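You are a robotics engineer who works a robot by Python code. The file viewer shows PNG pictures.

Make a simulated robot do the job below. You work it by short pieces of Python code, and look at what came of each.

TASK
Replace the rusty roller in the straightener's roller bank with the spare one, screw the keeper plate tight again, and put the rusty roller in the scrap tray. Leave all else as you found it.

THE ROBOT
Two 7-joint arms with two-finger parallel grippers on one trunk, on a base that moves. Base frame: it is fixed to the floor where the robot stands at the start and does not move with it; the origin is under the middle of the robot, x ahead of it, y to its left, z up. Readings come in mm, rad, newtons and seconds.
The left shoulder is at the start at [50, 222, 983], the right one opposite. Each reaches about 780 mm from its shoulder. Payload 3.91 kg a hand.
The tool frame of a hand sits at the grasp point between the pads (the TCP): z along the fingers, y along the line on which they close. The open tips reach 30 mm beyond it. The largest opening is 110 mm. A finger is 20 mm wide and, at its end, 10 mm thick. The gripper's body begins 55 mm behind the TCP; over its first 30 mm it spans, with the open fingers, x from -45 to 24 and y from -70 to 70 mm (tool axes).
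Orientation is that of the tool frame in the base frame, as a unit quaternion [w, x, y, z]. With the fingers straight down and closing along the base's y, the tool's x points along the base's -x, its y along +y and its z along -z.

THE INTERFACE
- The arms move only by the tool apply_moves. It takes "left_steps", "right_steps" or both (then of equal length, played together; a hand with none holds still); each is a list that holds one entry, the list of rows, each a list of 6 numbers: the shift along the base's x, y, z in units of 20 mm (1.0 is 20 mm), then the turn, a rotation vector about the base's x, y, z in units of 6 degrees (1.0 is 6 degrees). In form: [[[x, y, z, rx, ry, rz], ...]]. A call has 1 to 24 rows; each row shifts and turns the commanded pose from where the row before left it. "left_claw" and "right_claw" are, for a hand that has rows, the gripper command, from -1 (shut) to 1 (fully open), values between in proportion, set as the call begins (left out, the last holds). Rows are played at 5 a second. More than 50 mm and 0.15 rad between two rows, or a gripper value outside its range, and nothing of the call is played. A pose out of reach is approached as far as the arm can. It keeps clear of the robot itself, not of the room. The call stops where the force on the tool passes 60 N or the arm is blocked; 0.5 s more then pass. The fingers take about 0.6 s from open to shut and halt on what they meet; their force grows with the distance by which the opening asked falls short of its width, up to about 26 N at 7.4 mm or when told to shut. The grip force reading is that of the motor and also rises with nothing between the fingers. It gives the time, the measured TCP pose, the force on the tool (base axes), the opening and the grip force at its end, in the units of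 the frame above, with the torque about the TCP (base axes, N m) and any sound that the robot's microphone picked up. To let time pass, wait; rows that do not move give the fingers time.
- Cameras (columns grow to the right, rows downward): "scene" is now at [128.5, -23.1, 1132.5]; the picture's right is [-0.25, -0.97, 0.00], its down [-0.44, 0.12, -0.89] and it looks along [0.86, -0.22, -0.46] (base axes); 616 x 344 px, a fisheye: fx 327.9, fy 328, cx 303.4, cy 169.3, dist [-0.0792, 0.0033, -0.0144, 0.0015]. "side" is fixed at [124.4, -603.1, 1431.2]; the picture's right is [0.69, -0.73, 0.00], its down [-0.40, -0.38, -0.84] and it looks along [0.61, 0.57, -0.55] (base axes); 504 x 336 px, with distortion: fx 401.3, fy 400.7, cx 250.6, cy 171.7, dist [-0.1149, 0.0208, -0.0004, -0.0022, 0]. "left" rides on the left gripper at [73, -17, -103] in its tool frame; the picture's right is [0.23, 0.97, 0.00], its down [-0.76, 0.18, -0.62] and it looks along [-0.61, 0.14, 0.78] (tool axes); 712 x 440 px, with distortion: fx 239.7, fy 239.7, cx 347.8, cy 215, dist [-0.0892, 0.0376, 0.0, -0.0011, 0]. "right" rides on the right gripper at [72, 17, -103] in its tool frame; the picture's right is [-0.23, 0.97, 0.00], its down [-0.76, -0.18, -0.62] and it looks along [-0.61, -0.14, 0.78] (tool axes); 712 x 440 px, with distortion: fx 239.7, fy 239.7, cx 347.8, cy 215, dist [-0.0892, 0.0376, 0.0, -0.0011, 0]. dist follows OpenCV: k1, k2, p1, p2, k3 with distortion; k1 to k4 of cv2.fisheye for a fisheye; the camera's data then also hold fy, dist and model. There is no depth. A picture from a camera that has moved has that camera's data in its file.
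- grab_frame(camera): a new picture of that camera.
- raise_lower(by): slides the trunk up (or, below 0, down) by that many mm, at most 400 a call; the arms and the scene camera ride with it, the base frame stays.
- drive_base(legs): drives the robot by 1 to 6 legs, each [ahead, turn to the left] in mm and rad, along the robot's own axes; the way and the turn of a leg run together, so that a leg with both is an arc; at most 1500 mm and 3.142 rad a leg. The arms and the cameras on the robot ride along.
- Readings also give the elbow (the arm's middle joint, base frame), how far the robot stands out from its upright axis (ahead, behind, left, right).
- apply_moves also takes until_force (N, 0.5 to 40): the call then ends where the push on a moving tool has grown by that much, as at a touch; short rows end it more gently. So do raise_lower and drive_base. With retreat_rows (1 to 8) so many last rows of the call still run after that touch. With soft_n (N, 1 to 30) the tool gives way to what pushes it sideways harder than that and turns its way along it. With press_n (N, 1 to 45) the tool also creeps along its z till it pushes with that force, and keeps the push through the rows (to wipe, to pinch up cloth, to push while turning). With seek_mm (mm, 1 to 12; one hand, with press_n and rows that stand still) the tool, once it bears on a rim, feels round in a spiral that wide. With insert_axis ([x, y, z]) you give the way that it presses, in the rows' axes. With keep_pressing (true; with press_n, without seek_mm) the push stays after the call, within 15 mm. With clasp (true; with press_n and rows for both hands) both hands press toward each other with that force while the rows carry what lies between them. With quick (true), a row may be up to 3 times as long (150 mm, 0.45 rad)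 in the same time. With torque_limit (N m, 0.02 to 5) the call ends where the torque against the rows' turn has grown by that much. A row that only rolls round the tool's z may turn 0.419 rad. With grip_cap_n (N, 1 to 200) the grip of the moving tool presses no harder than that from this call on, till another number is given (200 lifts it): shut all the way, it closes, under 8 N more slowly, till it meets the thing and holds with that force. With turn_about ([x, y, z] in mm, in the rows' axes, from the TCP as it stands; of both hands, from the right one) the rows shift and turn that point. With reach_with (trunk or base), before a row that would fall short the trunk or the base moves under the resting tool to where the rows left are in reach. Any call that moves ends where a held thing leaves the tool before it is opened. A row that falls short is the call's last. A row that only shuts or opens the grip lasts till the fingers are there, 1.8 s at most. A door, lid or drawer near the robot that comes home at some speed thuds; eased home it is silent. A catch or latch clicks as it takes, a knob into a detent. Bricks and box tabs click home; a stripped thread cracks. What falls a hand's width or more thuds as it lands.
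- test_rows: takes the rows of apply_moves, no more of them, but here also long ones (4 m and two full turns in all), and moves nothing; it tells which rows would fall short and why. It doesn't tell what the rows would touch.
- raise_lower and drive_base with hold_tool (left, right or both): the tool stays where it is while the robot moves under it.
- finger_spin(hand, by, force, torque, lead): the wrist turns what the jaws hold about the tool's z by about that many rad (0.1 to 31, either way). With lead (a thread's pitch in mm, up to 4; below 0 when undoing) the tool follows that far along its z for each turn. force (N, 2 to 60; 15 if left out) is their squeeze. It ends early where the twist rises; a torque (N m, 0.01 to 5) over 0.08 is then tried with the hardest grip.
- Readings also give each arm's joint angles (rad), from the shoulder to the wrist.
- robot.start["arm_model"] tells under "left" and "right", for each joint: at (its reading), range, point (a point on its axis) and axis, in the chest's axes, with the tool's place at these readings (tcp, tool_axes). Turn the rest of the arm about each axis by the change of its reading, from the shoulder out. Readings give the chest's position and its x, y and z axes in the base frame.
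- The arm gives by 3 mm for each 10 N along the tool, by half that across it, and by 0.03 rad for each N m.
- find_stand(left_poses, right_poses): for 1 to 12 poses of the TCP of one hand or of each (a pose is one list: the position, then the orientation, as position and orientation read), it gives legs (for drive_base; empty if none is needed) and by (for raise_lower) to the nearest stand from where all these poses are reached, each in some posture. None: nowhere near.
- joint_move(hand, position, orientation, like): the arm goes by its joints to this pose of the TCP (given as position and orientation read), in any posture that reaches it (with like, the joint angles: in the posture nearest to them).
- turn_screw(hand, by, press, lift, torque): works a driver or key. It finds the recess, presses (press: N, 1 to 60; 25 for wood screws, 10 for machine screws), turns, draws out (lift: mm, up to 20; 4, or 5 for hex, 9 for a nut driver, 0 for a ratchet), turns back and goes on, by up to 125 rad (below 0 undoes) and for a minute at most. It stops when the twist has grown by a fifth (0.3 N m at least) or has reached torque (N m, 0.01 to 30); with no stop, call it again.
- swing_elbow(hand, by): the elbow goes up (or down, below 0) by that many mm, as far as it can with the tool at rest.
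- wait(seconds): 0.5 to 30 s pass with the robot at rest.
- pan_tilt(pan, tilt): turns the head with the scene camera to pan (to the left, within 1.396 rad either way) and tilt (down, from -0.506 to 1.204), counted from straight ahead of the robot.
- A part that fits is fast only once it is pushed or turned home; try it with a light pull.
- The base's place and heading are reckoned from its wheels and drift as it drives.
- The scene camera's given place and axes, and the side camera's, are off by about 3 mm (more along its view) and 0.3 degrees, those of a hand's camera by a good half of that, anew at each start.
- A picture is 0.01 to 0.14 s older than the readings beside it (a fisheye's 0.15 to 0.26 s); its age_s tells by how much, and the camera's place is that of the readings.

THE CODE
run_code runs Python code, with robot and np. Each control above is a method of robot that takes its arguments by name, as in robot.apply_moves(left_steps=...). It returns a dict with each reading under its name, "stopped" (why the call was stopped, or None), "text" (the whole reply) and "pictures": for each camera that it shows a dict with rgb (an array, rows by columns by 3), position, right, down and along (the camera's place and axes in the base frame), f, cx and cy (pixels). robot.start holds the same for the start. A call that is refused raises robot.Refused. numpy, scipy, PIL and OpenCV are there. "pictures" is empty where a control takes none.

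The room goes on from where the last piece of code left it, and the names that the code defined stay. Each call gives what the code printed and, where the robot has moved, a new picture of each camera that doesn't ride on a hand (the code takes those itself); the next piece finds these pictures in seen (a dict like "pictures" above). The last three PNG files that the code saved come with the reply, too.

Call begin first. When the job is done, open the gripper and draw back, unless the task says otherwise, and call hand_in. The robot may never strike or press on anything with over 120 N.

Request:
begin()

```text
The code runs in /workdir/runs/start0.
time_s: 0.0
left_position: [483.0, 296.6, 1101.5]
left_orientation: [-0.001, 0.0, 1.0, 0.001]
left_ft_force: [0.1, 0.3, -0.1]
left_ft_torque: [-0.03, 0.01, 0.01]
left_width: 110.0
left_grasp_force: 0.0
left_joint angles: [2.358, 0.593, -1.937, 0.979, -1.086, 2.011, -2.766]
left_elbow: [231.5, 372.7, 1158.9]
right_position: [397.4, -76.3, 1071.6]
right_orientation: [0.0, 0.0, 1.0, 0.0]
right_ft_force: [-0.2, 0.6, 0.2]
right_ft_torque: [-0.02, 0.0, 0.02]
right_width: 110.1
right_grasp_force: 0.0
right_joint angles: [2.166, 0.386, -1.445, 1.435, -1.037, 1.96, -1.948]
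right_elbow: [284.5, -314.8, 1144.3]
trunk travel left (down, up): [-225.0, 257.0]
robot x, y, heading: [3.3, -2.9, 0.002]
stands out: [527.0, 293.0, 440.0, 380.0]
chest position: [-0.5, -0.8, 983.4]
chest axes: [[1.0, 0.0, 0.0], [0.0, 1.0, 0.0], [0.0, 0.0, 1.0]]
head pan, tilt: [-0.255, 0.476]
at 0 s; pictures: scene, side
```

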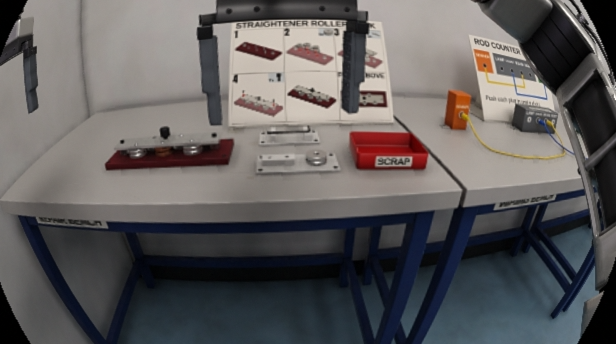

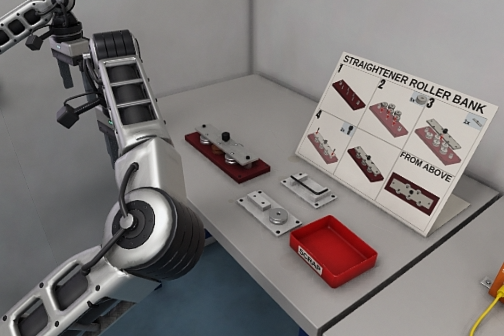

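```python
from PIL import Image
import cv2, json
print({k:(v if k not in('pictures','text') else '') for k,v in robot.start.items()})
def save(name, rgb, s=1, box=None):
    im=Image.fromarray(np.asarray(rgb).astype(np.uint8))
    if box: im=im.crop(box)
    im=im.resize((int(im.width*s),int(im.height*s)),Image.BICUBIC); im.save(name)
P={}
for c in ['left','right','side','scene']:
    r=robot.grab_frame(camera=c); P[c]=r['pictures'][c]
    print(c,{k:v for k,v in P[c].items() if k!='rgb'})
save('l.png',P['left']['rgb'],1.5);save('r.png',P['right']['rgb'],1.5);save('s.png',P['side']['rgb'],4,(170,40,504,300))
```

```text
{'stopped': None, 'text': '', 'time_s': 0.0, 'left_position': [483.0, 296.6, 1101.5], 'left_orientation': [-0.001, 0.0, 1.0, 0.001], 'left_ft_force': [0.1, 0.3, -0.1], 'left_ft_torque': [-0.03, 0.01, 0.01], 'left_width': 110.0, 'left_grasp_force': 0.0, 'left_joint angles': [2.358, 0.593, -1.937, 0.979, -1.086, 2.011, -2.766], 'left_elbow': [231.5, 372.7, 1158.9], 'right_position': [397.4, -76.3, 1071.6], 'right_orientation': [0.0, 0.0, 1.0, 0.0], 'right_ft_force': [-0.2, 0.6, 0.2], 'right_ft_torque': [-0.02, 0.0, 0.02], 'right_width': 110.1, 'right_grasp_force': 0.0, 'right_joint angles': [2.166, 0.386, -1.445, 1.435, -1.037, 1.96, -1.948], 'right_elbow': [284.5, -314.8, 1144.3], 'trunk travel left (down, up)': [-225.0, 257.0], 'robot x, y, heading': [3.3, -2.9, 0.002], 'stands out': [527.0, 293.0, 440.0, 380.0], 'chest position': [-0.5, -0.8, 983.4], 'chest axes': [[1.0, 0.0, 0.0], [0.0, 1.0, 0.0], [0.0, 0.0, 1.0]], 'head pan, tilt': [-0.255, 0.476], 'pictures': '', 'arm_model': {'left': {'at': [2.35864, 0.59376, -1.93662, 0.97983, -1.08542, 2.00992, -2.76617], 'range': [[-1.15192, 2.96706], [-0.40143, 2.56563], [-2.56563, 2.56563], [0.03491, 2.51327],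 [-2.86234, 2.86234], [-2.00713, 2.00713], [-3.00197, 3.00197]], 'point': [[50.0, 157.8, 0.0], [50.0, 222.2, 0.0], [102.2, 272.2, 52.4], [236.4, 373.3, 177.2], [316.8, 360.7, 224.8], [481.8, 295.9, 308.1], [481.8, 295.9, 253.1]], 'axis': [[0.0, -1.0, 0.0], [-0.7088, 0.0, 0.7054], [-0.5846, -0.5595, -0.5875], [0.5207, 0.2965, -0.8006], [-0.8424, 0.3308, -0.4253], [0.3656, 0.9308, -0.0002], [-0.0001, 0.0003, 1.0]], 'slides': [False, False, False, False, False, False, False], 'tcp': [481.8, 295.9, 118.1], 'tool_axes': [[-1.0, -0.001, -0.0001], [-0.001, 1.0, -0.0003], [0.0001, -0.0003, -1.0]]}, 'right': {'at': [2.16526, 0.38485, -1.44566, 1.43449, -1.03603, 1.95983, -1.94761], 'range': [[-1.15192, 2.96706], [-0.40143, 2.56563], [-2.56563, 2.56563], [0.03491, 2.51327], [-2.86234, 2.86234], [-2.00713, 2.00713], [-3.00197, 3.00197]], 'point': [[50.0, -157.8, 0.0], [50.0, -222.2, 0.0], [118.6, -255.8, 46.3], [283.3, -315.6, 160.7], [329.3, -246.3, 205.1], [396.0, -77.8, 279.5], [396.1, -77.8, 224.5]], 'axis': [[0.0, -1.0, 0.0], [0.56, 0.0, -0.8285], [0.7679, -0.3754, 0.519], [-0.5944, -0.1156, 0.7958], [0.3409, 0.86, 0.3796], [-0.9296, 0.3686, -0.0004], [0.0006, 0.0002, -1.0]], 'slides': [False, False, False, False, False, False, False], 'tcp': [396.1, -77.8, 89.5], 'tool_axes': [[-1.0, 0.0007, -0.0006], [0.0007, 1.0, 0.0002], [0.0006, 0.0002, -1.0]]}}}
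left {'position': array([ 409.3,  278.3, 1205. ]), 'right': array([-0.228 ,  0.9736, -0.0011]), 'down': array([0.7609, 0.1789, 0.6237]), 'along': array([ 0.6075,  0.1414, -0.7816]), 'f': 239.7, 'cx': 347.8, 'cy': 215.0, 'fy': 239.7, 'dist': array([-0.0892,  0.0376,  0.    , -0.0011,  0.    ]), 'model': 'radial', 'age_s': 0.048}
right {'position': array([ 322.9,  -61.6, 1175.6]), 'right': array([2.293e-01, 9.734e-01, 4.000e-04]), 'down': array([ 0.7601, -0.1794,  0.6245]), 'along': array([ 0.6079, -0.1429, -0.7811]), 'f': 239.7, 'cx': 347.8, 'cy': 215.0, 'fy': 239.7, 'dist': array([-0.0892,  0.0376,  0.    , -0.0011,  0.    ]), 'model': 'radial', 'age_s': 0.046}
side {'position': array([ 124.4, -603.1, 1431.2]), 'right': array([ 0.688 , -0.7257,  0.    ]), 'down': array([-0.3991, -0.3784, -0.8352]), 'along': array([ 0.6061,  0.5746, -0.5499]), 'f': 401.3, 'cx': 250.6, 'cy': 171.7, 'fy': 400.7, 'dist': array([-0.1149,  0.0208, -0.0004, -0.0022,  0.    ]), 'model': 'radial', 'age_s': 0.022}
scene {'position': array([ 128.5,  -23.1, 1132.5]), 'right': array([-0.2518, -0.9678,  0.    ]), 'down': array([-0.4433,  0.1153, -0.8889]), 'along': array([ 0.8603, -0.2238, -0.458 ]), 'f': 327.9, 'cx': 303.4, 'cy': 169.3, 'fy': 328.0, 'dist': array([-0.0792,  0.0033, -0.0144,  0.0015]), 'model': 'fisheye', 'age_s': 0.191}
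at 0 s; pictures: l.png, r.png, s.png
```

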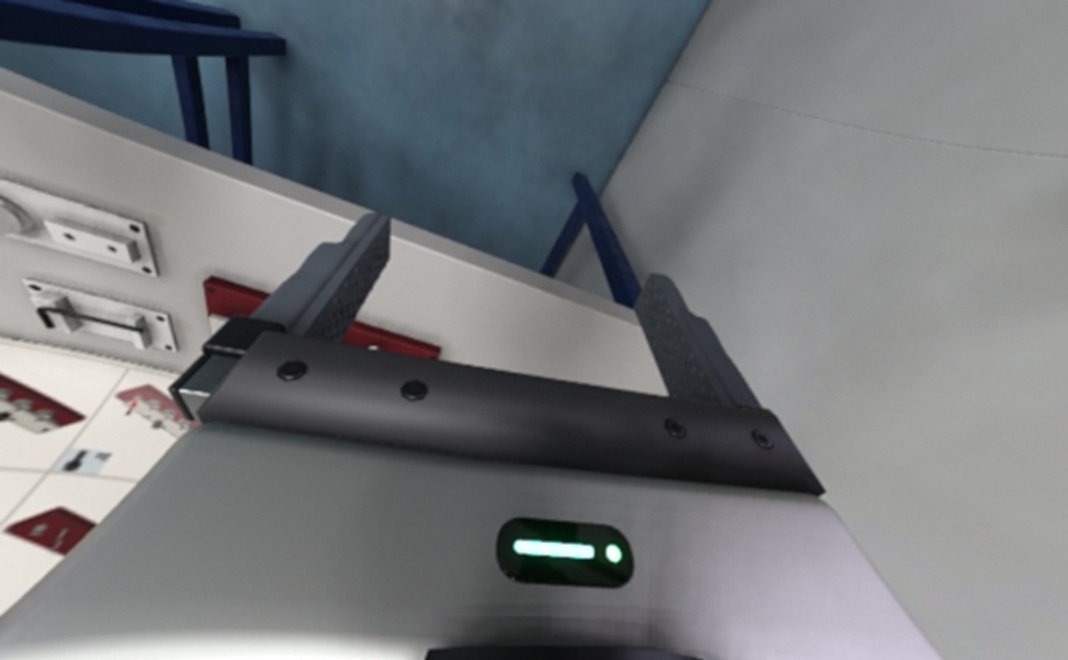

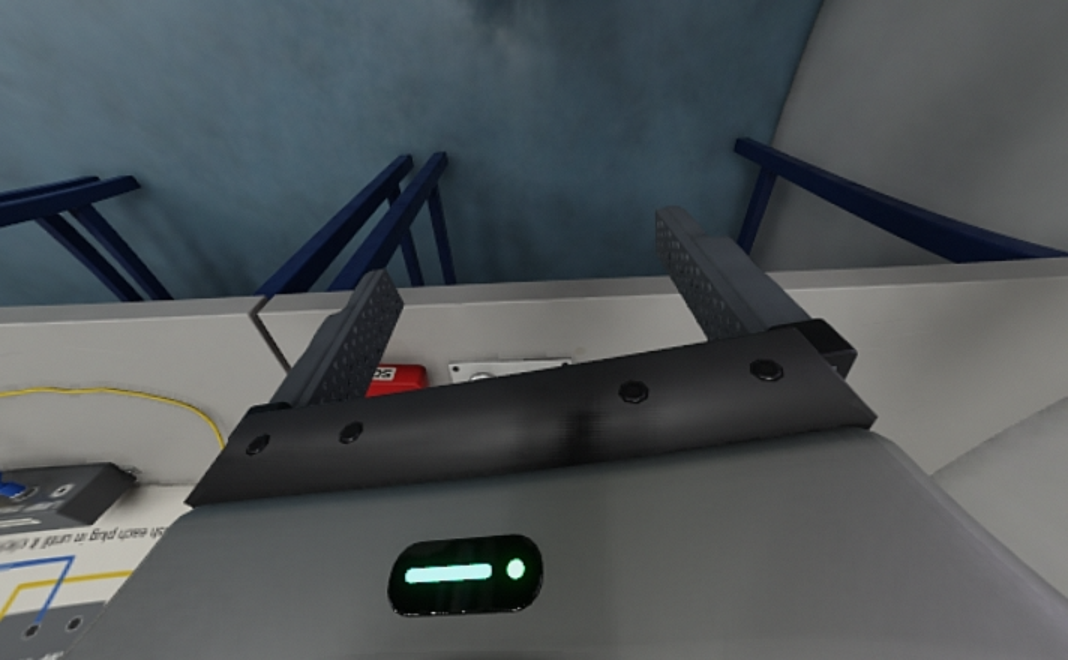

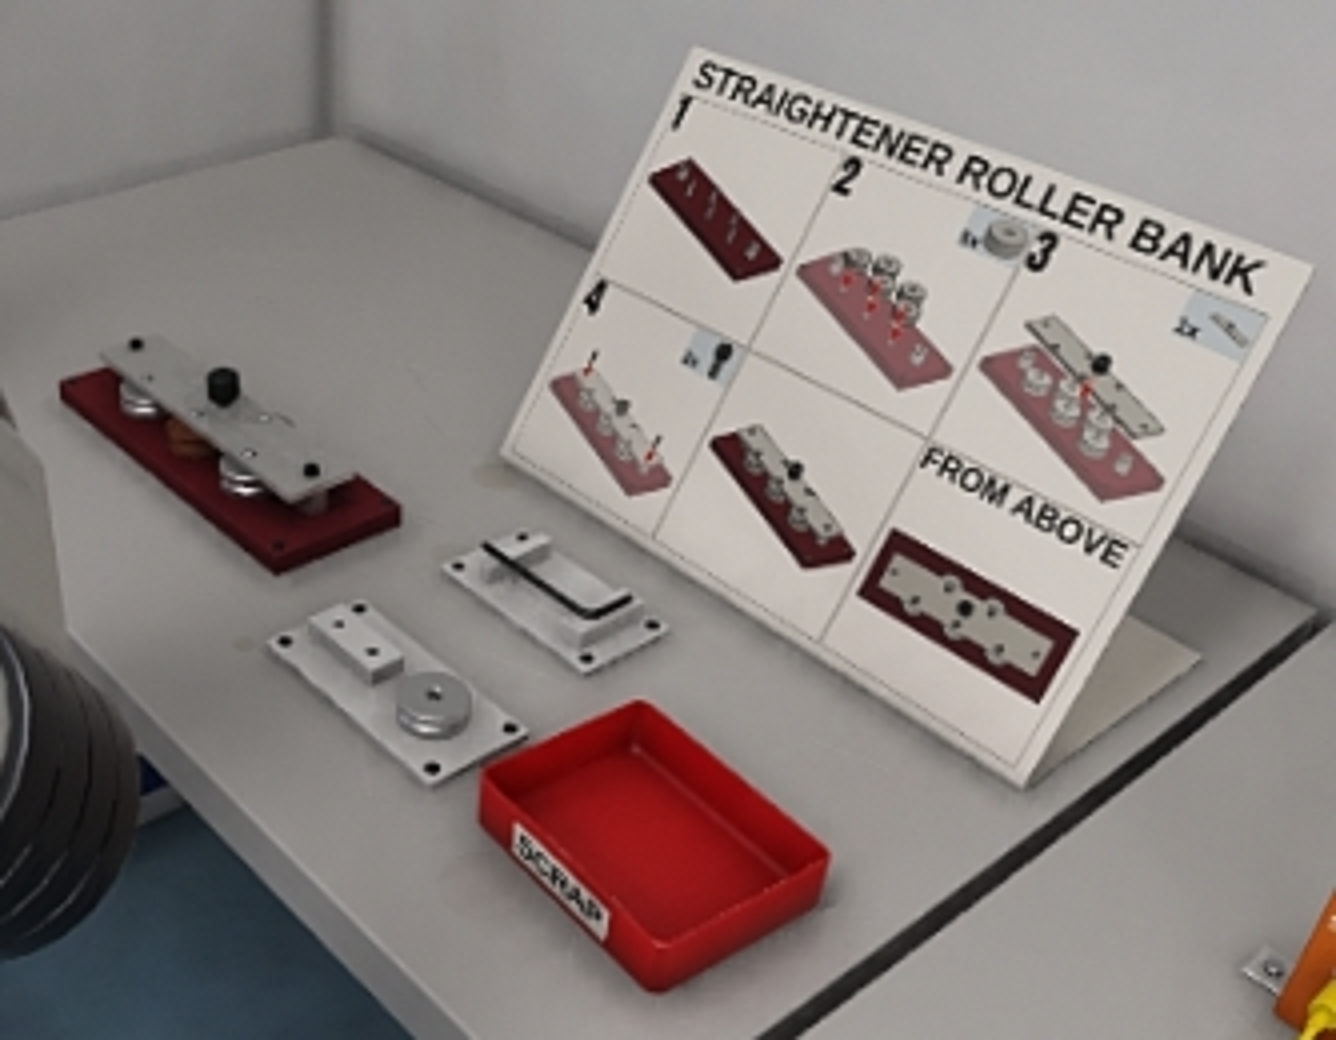

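```python
from scipy.spatial.transform import Rotation as Rot
def Kd(p):
    return np.array([[p['f'],0,p['cx']],[0,p.get('fy',p['f']),p['cy']],[0,0,1.]]), np.array(p['dist'],float)
def Rc(p):
    R=np.array([p['right'],p['down'],p['along']],float).T
    u,s,vt=np.linalg.svd(R); return u@vt
def ray(p,uv):
    K,d=Kd(p); a=np.array([[uv]],float)
    if p['model']=='fisheye': n=cv2.fisheye.undistortPoints(a,K,d)[0,0]
    else: n=cv2.undistortPointsIter(a,K,d,None,None,(3,100,1e-9))[0,0]
    v=Rc(p)@np.array([n[0],n[1],1]); return np.array(p['position'],float), v/np.linalg.norm(v)
def proj(p,X):
    K,d=Kd(p); X=np.atleast_2d(np.array(X,float)); c=(X-p['position'])@Rc(p)
    if p['model']=='fisheye': return cv2.fisheye.projectPoints(c[None],np.zeros(3),np.zeros(3),K,d)[0][0]
    return cv2.projectPoints(c,np.zeros(3),np.zeros(3),K,d)[0][:,0]
def tri(obs):
    A=np.zeros((3,3));b=np.zeros(3);rs=[]
    for p,uv in obs:
        o,v=ray(p,uv);M=np.eye(3)-np.outer(v,v);A+=M;b+=M@o;rs.append((o,M))
    X=np.linalg.solve(A,b); return X.round(1),[round(float(np.linalg.norm(M@(X-o))),1) for o,M in rs]
def onz(p,uv,z):
    o,v=ray(p,uv); return (o+v*(z-o[2])/v[2]).round(1)
save('sc.png',P['scene']['rgb'],4,(90,100,440,200))
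sd=lambda u,v:(170+(u+.5)/4-.5,40+(v+.5)/4-.5)
print('knob',tri([(P['side'],sd(223,374)),(P['scene'],(165,128))]))
print('spare',tri([(P['side'],sd(433,693)),(P['scene'],(316,154))]))
print('base corner',tri([(P['side'],sd(277,553)),(P['scene'],(229,159))]))
print('base corner',tri([(P['side'],sd(60,381)),(P['scene'],(105,163))]))
```

```text
knob (array([772.8, 104.9, 924.3]), [0.7, 0.7])
spare (array([ 652.7, -183.3,  882. ]), [0.1, 0.1])
base corner (array([693.9, -23.8, 875.1]), [2.8, 2.8])
base corner (array([746.7, 253.9, 875.3]), [0.0, 0.0])
at 0 s; pictures: sc.png
```

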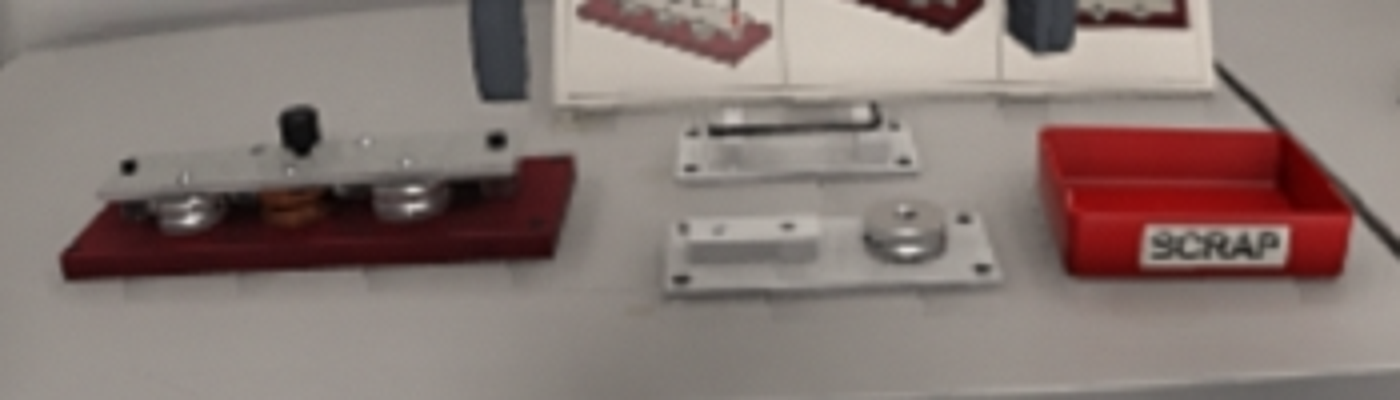

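```python
S=P['side'];C=P['scene']
sc=lambda u,v:(90+(u+.5)/4-.5,100+(v+.5)/4-.5)
print('scrL',tri([(S,sd(135,344)),(C,sc(128,165))]))
print('scrR',tri([(S,sd(311,469)),(C,sc(497,139))]))
print('key long end',tri([(S,sd(485,546)),(C,sc(711,132))]))
print('key bend',tri([(S,sd(586,614)),(C,sc(877,124))]))
print('hole1',tri([(S,sd(339,624)),(C,sc(720,229))]))
print('hole2',tri([(S,sd(372,651)),(C,sc(788,226))]))
print('plate fl',tri([(S,sd(285,640)),(C,sc(681,279))]))
print('plate fr',tri([(S,sd(432,768)),(C,sc(983,269))]))
print('tray fl',tri([(S,sd(479,770)),(C,sc(1068,210))]))
print('tray fr',tri([(S,sd(651,945)),(C,sc(1350,212))]))
print('poster bl',tri([(S,sd(499,455)),(C,sc(556,106))]))
print('poster br',tri([(S,sd(1025,785)),(C,sc(1214,90))]))
print('poster tl',tri([(S,sd(692,46)),(C,(229,22))]))
for uv in [(2,202),(200,207),(462,190)]: print(onz(C,uv,860))
for uv in [sd(70,640),sd(470,1038),sd(340,140),sd(0,222)]: print(onz(S,uv,860))
```

```text
scrL (array([788.6, 215.7, 903.9]), [0.4, 0.4])
scrR (array([7.492e+02, 5.000e-01, 9.045e+02]), [0.3, 0.3])
key long end (array([ 784.1, -113.8,  882. ]), [0.6, 0.6])
key bend (array([ 767.2, -201.9,  883.9]), [0.7, 0.7])
hole1 (array([667.8, -99.9, 878.5]), [0.7, 0.7])
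hole2 (array([ 662.1, -130.7,  878.7]), [0.9, 0.9])
plate fl (array([645.7, -77.9, 867. ]), [0.3, 0.3])
plate fr (array([ 620.5, -210.8,  867. ]), [0.7, 0.7])
tray fl (array([ 612. , -247.4,  895. ]), [1.7, 1.7])
tray fr (array([ 573.1, -376.5,  897.4]), [2.4, 2.4])
poster bl (array([901.4, -33.4, 864.6]), [1.6, 1.6])
poster br (array([ 828.7, -448.2,  864.1]), [2.4, 2.4])
poster tl (array([1062.1,  -52.9, 1122.6]), [1.9, 1.9])
[656.5 581.2 860. ]
[557.6  30.1 860. ]
[ 491.6 -408.9  860. ]
[564.9  19.7 860. ]
[ 501.7 -334.3  860. ]
[1296.4  484.7  860. ]
[921.8 563.9 860. ]
at 0 s; pictures: none, as the robot has not moved
```

```python
r=robot.pan_tilt(pan=0,tilt=1.2); print(r['text'])
p=robot.grab_frame(camera='scene')['pictures']['scene']; save('sc.png',p['rgb'],2); Pd=p
```

```text
time_s: 1.5
left_position: [483.0, 296.6, 1101.5]
left_orientation: [-0.001, 0.0, 1.0, 0.001]
left_ft_force: [0.6, -0.1, -0.3]
left_ft_torque: [-0.02, -0.05, 0.02]
left_width: 110.0
left_grasp_force: 0.0
left_joint angles: [2.358, 0.593, -1.937, 0.979, -1.086, 2.011, -2.766]
left_elbow: [231.5, 372.7, 1158.9]
right_position: [397.4, -76.3, 1071.6]
right_orientation: [0.0, 0.0, 1.0, 0.0]
right_ft_force: [-0.1, -1.1, 0.1]
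right_ft_torque: [0.02, 0.02, -0.05]
right_width: 110.1
right_grasp_force: 0.0
right_joint angles: [2.166, 0.386, -1.445, 1.435, -1.037, 1.96, -1.948]
right_elbow: [284.5, -314.8, 1144.3]
trunk travel left (down, up): [-225.0, 257.0]
robot x, y, heading: [3.3, -2.9, 0.002]
stands out: [527.0, 293.0, 440.0, 380.0]
chest position: [-0.5, -0.8, 983.4]
chest axes: [[1.0, 0.0, 0.0], [0.0, 1.0, 0.0], [0.0, 0.0, 1.0]]
head pan, tilt: [-0.002, 1.201]
at 1 s; pictures: scene, side, sc.png
```

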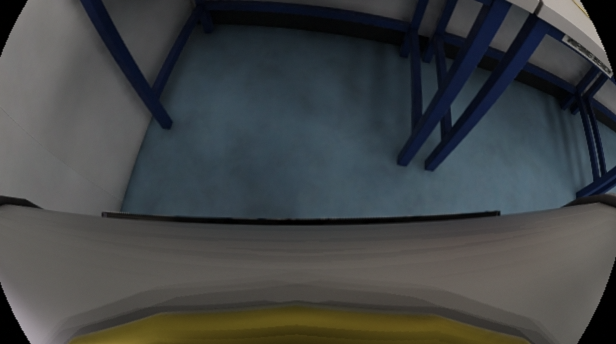

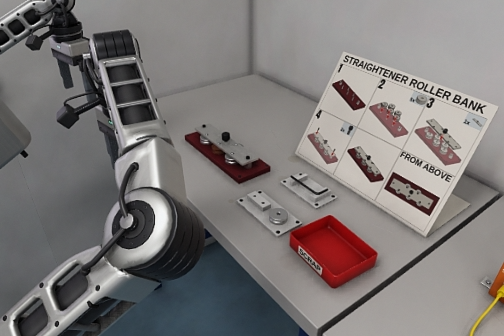

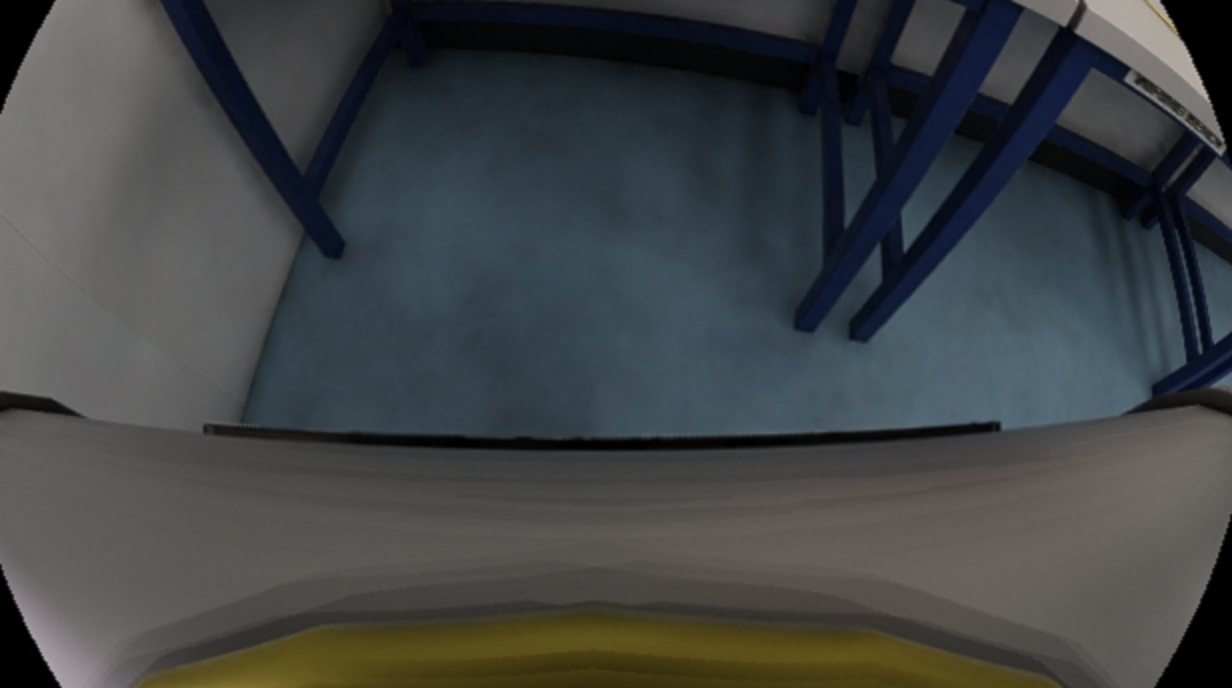

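```python
print('legs',onz(Pd,(167,128),0),onz(Pd,(402,165),0),'wall',onz(Pd,(122,208),0),onz(Pd,(150,118),0))
ST={}
def upd(r,show=True,hands=('left','right')):
    ST.update({k:v for k,v in r.items() if k not in('pictures',)})
    if show:
        for h in hands:
            print(h[0],'p',r.get(h+'_position'),'q',r.get(h+'_orientation'),'F',r.get(h+'_ft_force'),'T',r.get(h+'_ft_torque'),'w',r.get(h+'_width'),'g',r.get(h+'_grasp_force'))
        ex={k:v for k,v in r.items() if not k.startswith(('left_','right_','chest','head','trunk','robot x','stands','pictures','text')) and v is not None}
        print('  ',ex)
    elif r.get('stopped'): print('STOPPED',r['stopped'])
    return r
upd(r)
def q2R(q): return Rot.from_quat([q[1],q[2],q[3],q[0]]).as_matrix()
def R2q(R):
    x,y,z,w=Rot.from_matrix(R).as_quat(); return [float(w),float(x),float(y),float(z)]
def pose(h): return np.array(ST[h+'_position'],float), q2R(ST[h+'_orientation'])
def rv(v): return Rot.from_rotvec(np.array(v,float)).as_matrix()
def Rz(a): return rv([0,0,a])
DOWN=np.diag([-1.,1,-1])
def rows_to(h,p=None,R=None,step=25,astep=0.1,n=None,frm=None):
    p0,R0=frm if frm is not None else pose(h)
    d=np.zeros(3) if p is None else np.array(p,float)-p0
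    w=np.zeros(3) if R is None else Rot.from_matrix(R@R0.T).as_rotvec()
    if n is None: n=max(1,int(np.ceil(np.linalg.norm(d)/step)),int(np.ceil(np.linalg.norm(w)/astep)))
    return [[float(x) for x in list(d/n/20)+list(w/n/np.radians(6))] for _ in range(n)]
def play(h,rows,claw=None,show=True,**kw):
    for i in range(0,len(rows),24):
        a={h+'_steps':[rows[i:i+24]]}
        if claw is not None: a[h+'_claw']=claw
        r=robot.apply_moves(**a,**kw); last=(i+24>=len(rows)) or r['stopped']
        upd(r,show and last,(h,))
        if r['stopped']: break
    return r
def go(h,p=None,R=None,step=25,astep=0.1,claw=None,show=True,**kw):
    return play(h,rows_to(h,p,R,step,astep),claw,show,**kw)
def test(h,p=None,R=None,n=8):
    t=robot.test_rows(**{h+'_steps':[rows_to(h,p,R,n=n)]}); print(t['text']); return t
def grab(c):
    r=robot.grab_frame(camera=c); 
    return r['pictures'][c]
go('right',[400,-140,1090],DOWN)
go('left',[400,150,1090],DOWN)
print(ST['stands out'],ST['left_elbow'],ST['right_elbow'])
r=robot.pan_tilt(pan=0,tilt=0.6)
```

```text
legs [694. 551.   0.] [ 530.9 -363.5    0. ] wall [353.7 704.4   0. ] [747.1 646.5   0. ]
l p [483.0, 296.6, 1101.5] q [-0.001, 0.0, 1.0, 0.001] F [0.6, -0.1, -0.3] T [-0.02, -0.05, 0.02] w 110.0 g 0.0
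r p [397.4, -76.3, 1071.6] q [0.0, 0.0, 1.0, 0.0] F [-0.1, -1.1, 0.1] T [0.02, 0.02, -0.05] w 110.1 g 0.0
   {'time_s': 1.5}
r p [400.0, -141.5, 1091.0] q [0.0, 0.0, 1.0, 0.001] F [0.1, -0.6, -0.2] T [-0.05, 0.03, 0.04] w 110.1 g 0.0
   {'time_s': 2.5, "right joints allow a turn about the tool's z of": [5.585, -0.873]}
l p [396.6, 148.5, 1088.9] q [0.0, 0.0, 1.0, 0.002] F [0.8, -0.2, 0.2] T [-0.04, -0.01, 0.0] w 110.0 g 0.1
   {'time_s': 4.4, "left joints allow a turn about the tool's z of": [0.873, -5.585]}
[447.0, 293.0, 429.0, 420.0] [225.3, 359.6, 1179.8] [246.0, -356.2, 1163.5]
at 6 s; pictures: scene, side
```

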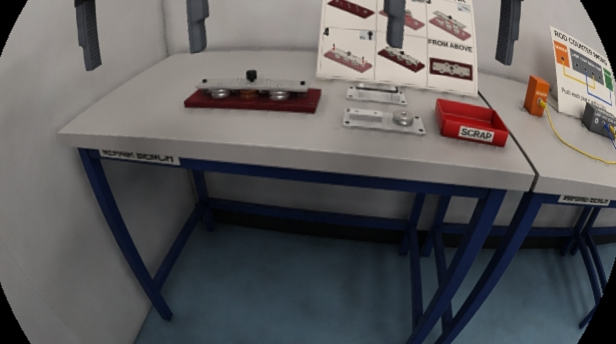

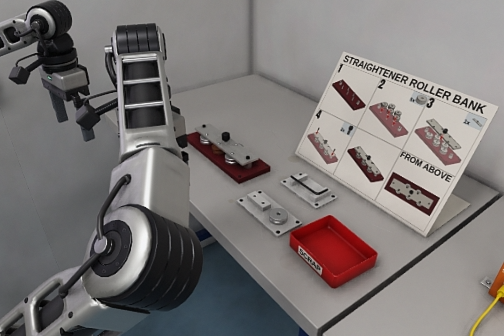

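```python
r=robot.drive_base(legs=[[0,0.262],[284,0],[0,-0.445]]); upd(r); print(r['robot x, y, heading'],r['chest position'],r['chest axes'],r['stands out'])
```

```text
l p [683.4, 135.9, 1088.3] q [0.0, 0.1, 0.995, 0.0] F [0.6, 0.1, -0.3] T [0.02, 0.01, 0.0] w 110.0 g 0.0
r p [628.2, -148.7, 1090.5] q [0.0, 0.101, 0.995, 0.0] F [0.0, -1.1, -0.7] T [-0.02, 0.0, 0.02] w 110.1 g 0.1
   {'time_s': 10.1}
[259.5, 69.5, -0.2] [265.0, 68.2, 983.1] [[0.9802, -0.198, 0.0], [0.198, 0.9802, 0.0002], [0.0, -0.0002, 1.0]] [447.0, 293.0, 428.0, 420.0]
at 10 s; pictures: scene, side
```

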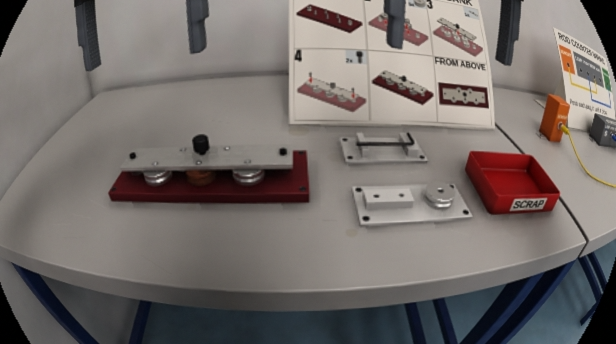

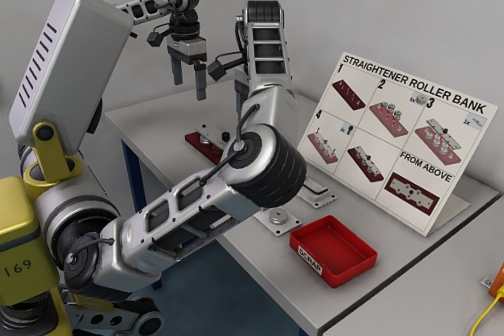

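```python
TH=-0.181
B=Rz(TH)
def W(u,v,z): return B@np.array([u,v,z],float)
def UV(p): return (B.T@np.array(p,float)).round(1)
RD=B@DOWN
test('right',W(770,-30,960),RD); test('left',W(737,245,1000),RD)
go('left',W(737,245,1000),RD)
go('right',W(770,-30,960),RD)
print(UV(pose('left')[0]),UV(pose('right')[0]))
a=grab('right');b=grab('left')
save('r.png',a['rgb'][::-1,::-1],2);save('l.png',b['rgb'][::-1,::-1],2)
A1=a;B1=b
```

```text
every row is in reach
every row is in reach
l p [768.9, 107.9, 1001.1] q [-0.001, 0.091, 0.996, 0.0] F [-0.8, -0.3, -0.2] T [0.04, -0.02, -0.01] w 110.0 g 0.0
   {'time_s': 11.8, "left joints allow a turn about the tool's z of": [0.698, -5.585]}
r p [753.4, -166.6, 961.8] q [-0.002, 0.09, 0.996, 0.0] F [0.4, -0.4, -0.6] T [-0.03, -0.03, 0.01] w 110.1 g 0.0
   {'time_s': 13.9, "right joints allow a turn about the tool's z of": [5.585, -0.524]}
[ 737.7  246.4 1000.4] [771.1 -28.3 961.8]
at 14 s; pictures: scene, side, r.png, l.png
```

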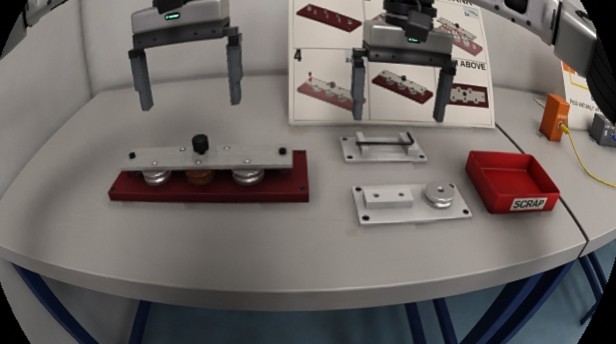

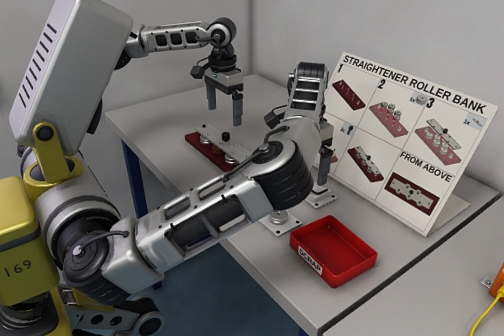

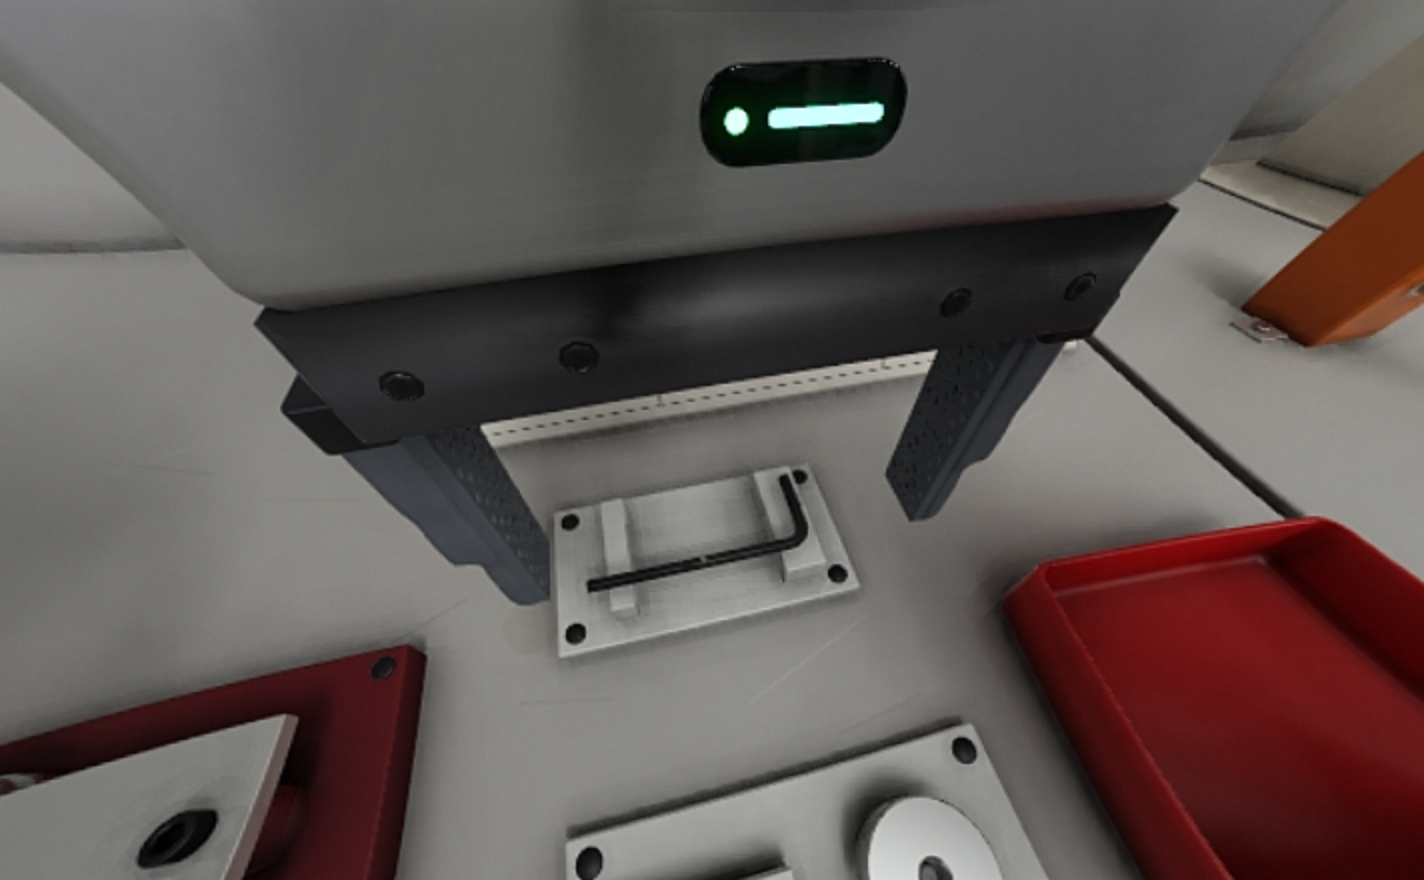

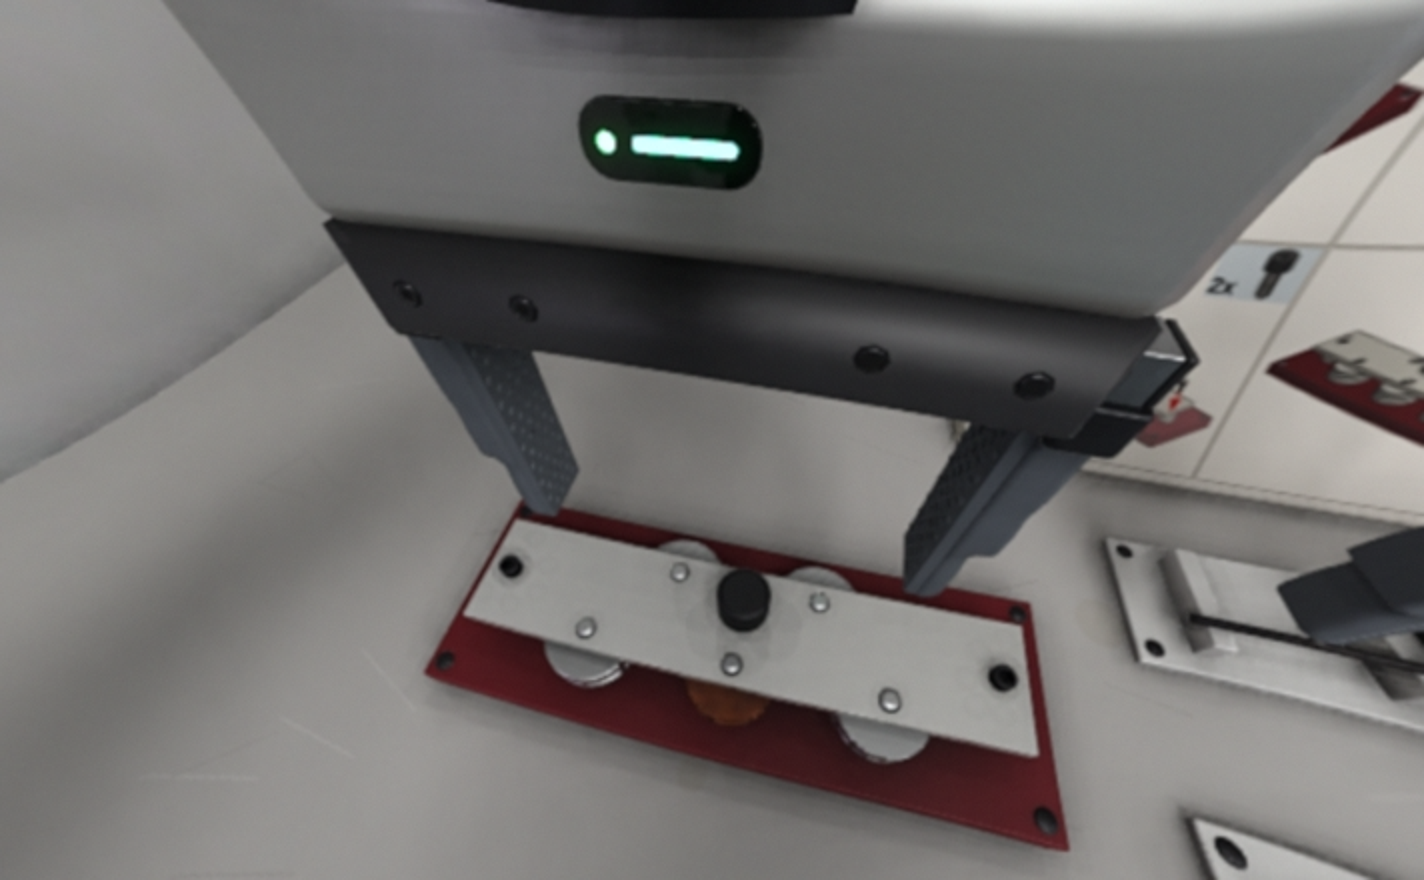

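```python
from PIL import ImageDraw
def ortho(p,z,uc,vc,hu,hv,s=8,grid=10,gain=1.0,gamma=1.0,marks=None):
    H,Wd=int(2*hu*s),int(2*hv*s)
    uu=uc+hu-(np.arange(H)+.5)/s; vv=vc+hv-(np.arange(Wd)+.5)/s
    U,V=np.meshgrid(uu,vv,indexing='ij')
    X=np.stack([U,V,np.full_like(U,z)],-1).reshape(-1,3)@B.T
    px=projf(p,X).reshape(H,Wd,2).astype(np.float32)
    im=cv2.remap(np.ascontiguousarray(p['rgb']),px[...,0],px[...,1],cv2.INTER_CUBIC)
    im=(np.clip((im/255.*gain),0,1)**gamma*255).astype(np.uint8)
    raw=im.copy()
    im=Image.fromarray(im); d=ImageDraw.Draw(im)
    if grid:
        for u in np.arange(np.ceil((uc-hu)/grid)*grid,uc+hu,grid):
            y=(uc+hu-u)*s; d.line([0,y,12,y],fill=(0,255,255)); d.text((14,y-5),'%g'%u,fill=(0,255,255))
            for v in np.arange(np.ceil((vc-hv)/grid)*grid,vc+hv,grid):
                x=(vc+hv-v)*s; d.ellipse([x-1,y-1,x+1,y+1],fill=(0,255,255))
        for v in np.arange(np.ceil((vc-hv)/grid)*grid,vc+hv,grid):
            x=(vc+hv-v)*s; d.line([x,0,x,12],fill=(0,255,255)); d.text((x-8,14),'%g'%v,fill=(0,255,255))
    for m in marks or []:
        x=(vc+hv-m[1])*s;y=(uc+hu-m[0])*s;rr=m[2]*s
        d.ellipse([x-rr,y-rr,x+rr,y+rr],outline=(255,0,0)); d.point([x,y],fill=(255,0,0))
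    return im
def projf(p,X):
    K,d=Kd(p); c=(np.atleast_2d(X)-p['position'])@Rc(p)
    x=c[:,0]/c[:,2];y=c[:,1]/c[:,2];r2=x*x+y*y
    if p['model']=='fisheye':
        r=np.sqrt(r2)+1e-12;t=np.arctan(r);td=t*(1+d[0]*t**2+d[1]*t**4+d[2]*t**6+d[3]*t**8);xd=x*td/r;yd=y*td/r
    else:
        k=1+d[0]*r2+d[1]*r2**2+d[4]*r2**3
        xd=x*k+2*d[2]*x*y+d[3]*(r2+2*x*x);yd=y*k+d[2]*(r2+2*y*y)+2*d[3]*x*y
    o=np.stack([K[0,0]*xd+K[0,2],K[1,1]*yd+K[1,2]],-1); o[c[:,2]<=0]=-1e4
    return o
def stack(ims,name,horiz=False):
    if horiz:
        o=Image.new('RGB',(sum(i.width for i in ims),max(i.height for i in ims)));x=0
        for i in ims:o.paste(i,(x,0));x+=i.width
    else:
        o=Image.new('RGB',(max(i.width for i in ims),sum(i.height for i in ims)));y=0
        for i in ims:o.paste(i,(0,y));y+=i.height
    o.save(name)
def flip(p,name,s=2): save(name,p['rgb'][::-1,::-1],s)
def fl(u,v,s=2): return (711-((u+.5)/s-.5),439-((v+.5)/s-.5))
go('left',W(640,450,1060),RD,show=False)
V={}
for nm,(u,v,z) in dict(k1=(815,-20,935),k2=(740,40,935),h1=(700,-30,935),h2=(650,10,935),s1=(750,135,965),m1=(750,240,975),m2=(690,240,965)).items():
    if nm=='s1': go('right',W(680,40,975),RD,show=False)
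    go('right',W(u,v,z),RD,show=False); V[nm]=grab('right'); print(nm,UV(pose('right')[0]))
flip(V['k1'],'a.png');flip(V['h1'],'b.png');flip(V['m2'],'c.png')
```

```text
k1 [813.1 -19.6 933.7]
k2 [740.6  38.7 935.3]
h1 [702.3 -31.4 936.9]
h2 [649.3  10.9 934.5]
s1 [748.6 133.4 967.1]
m1 [750.  209.4 972. ]
m2 [688.4 239.  967. ]
at 26 s; pictures: scene, side, a.png, b.png, c.png
```

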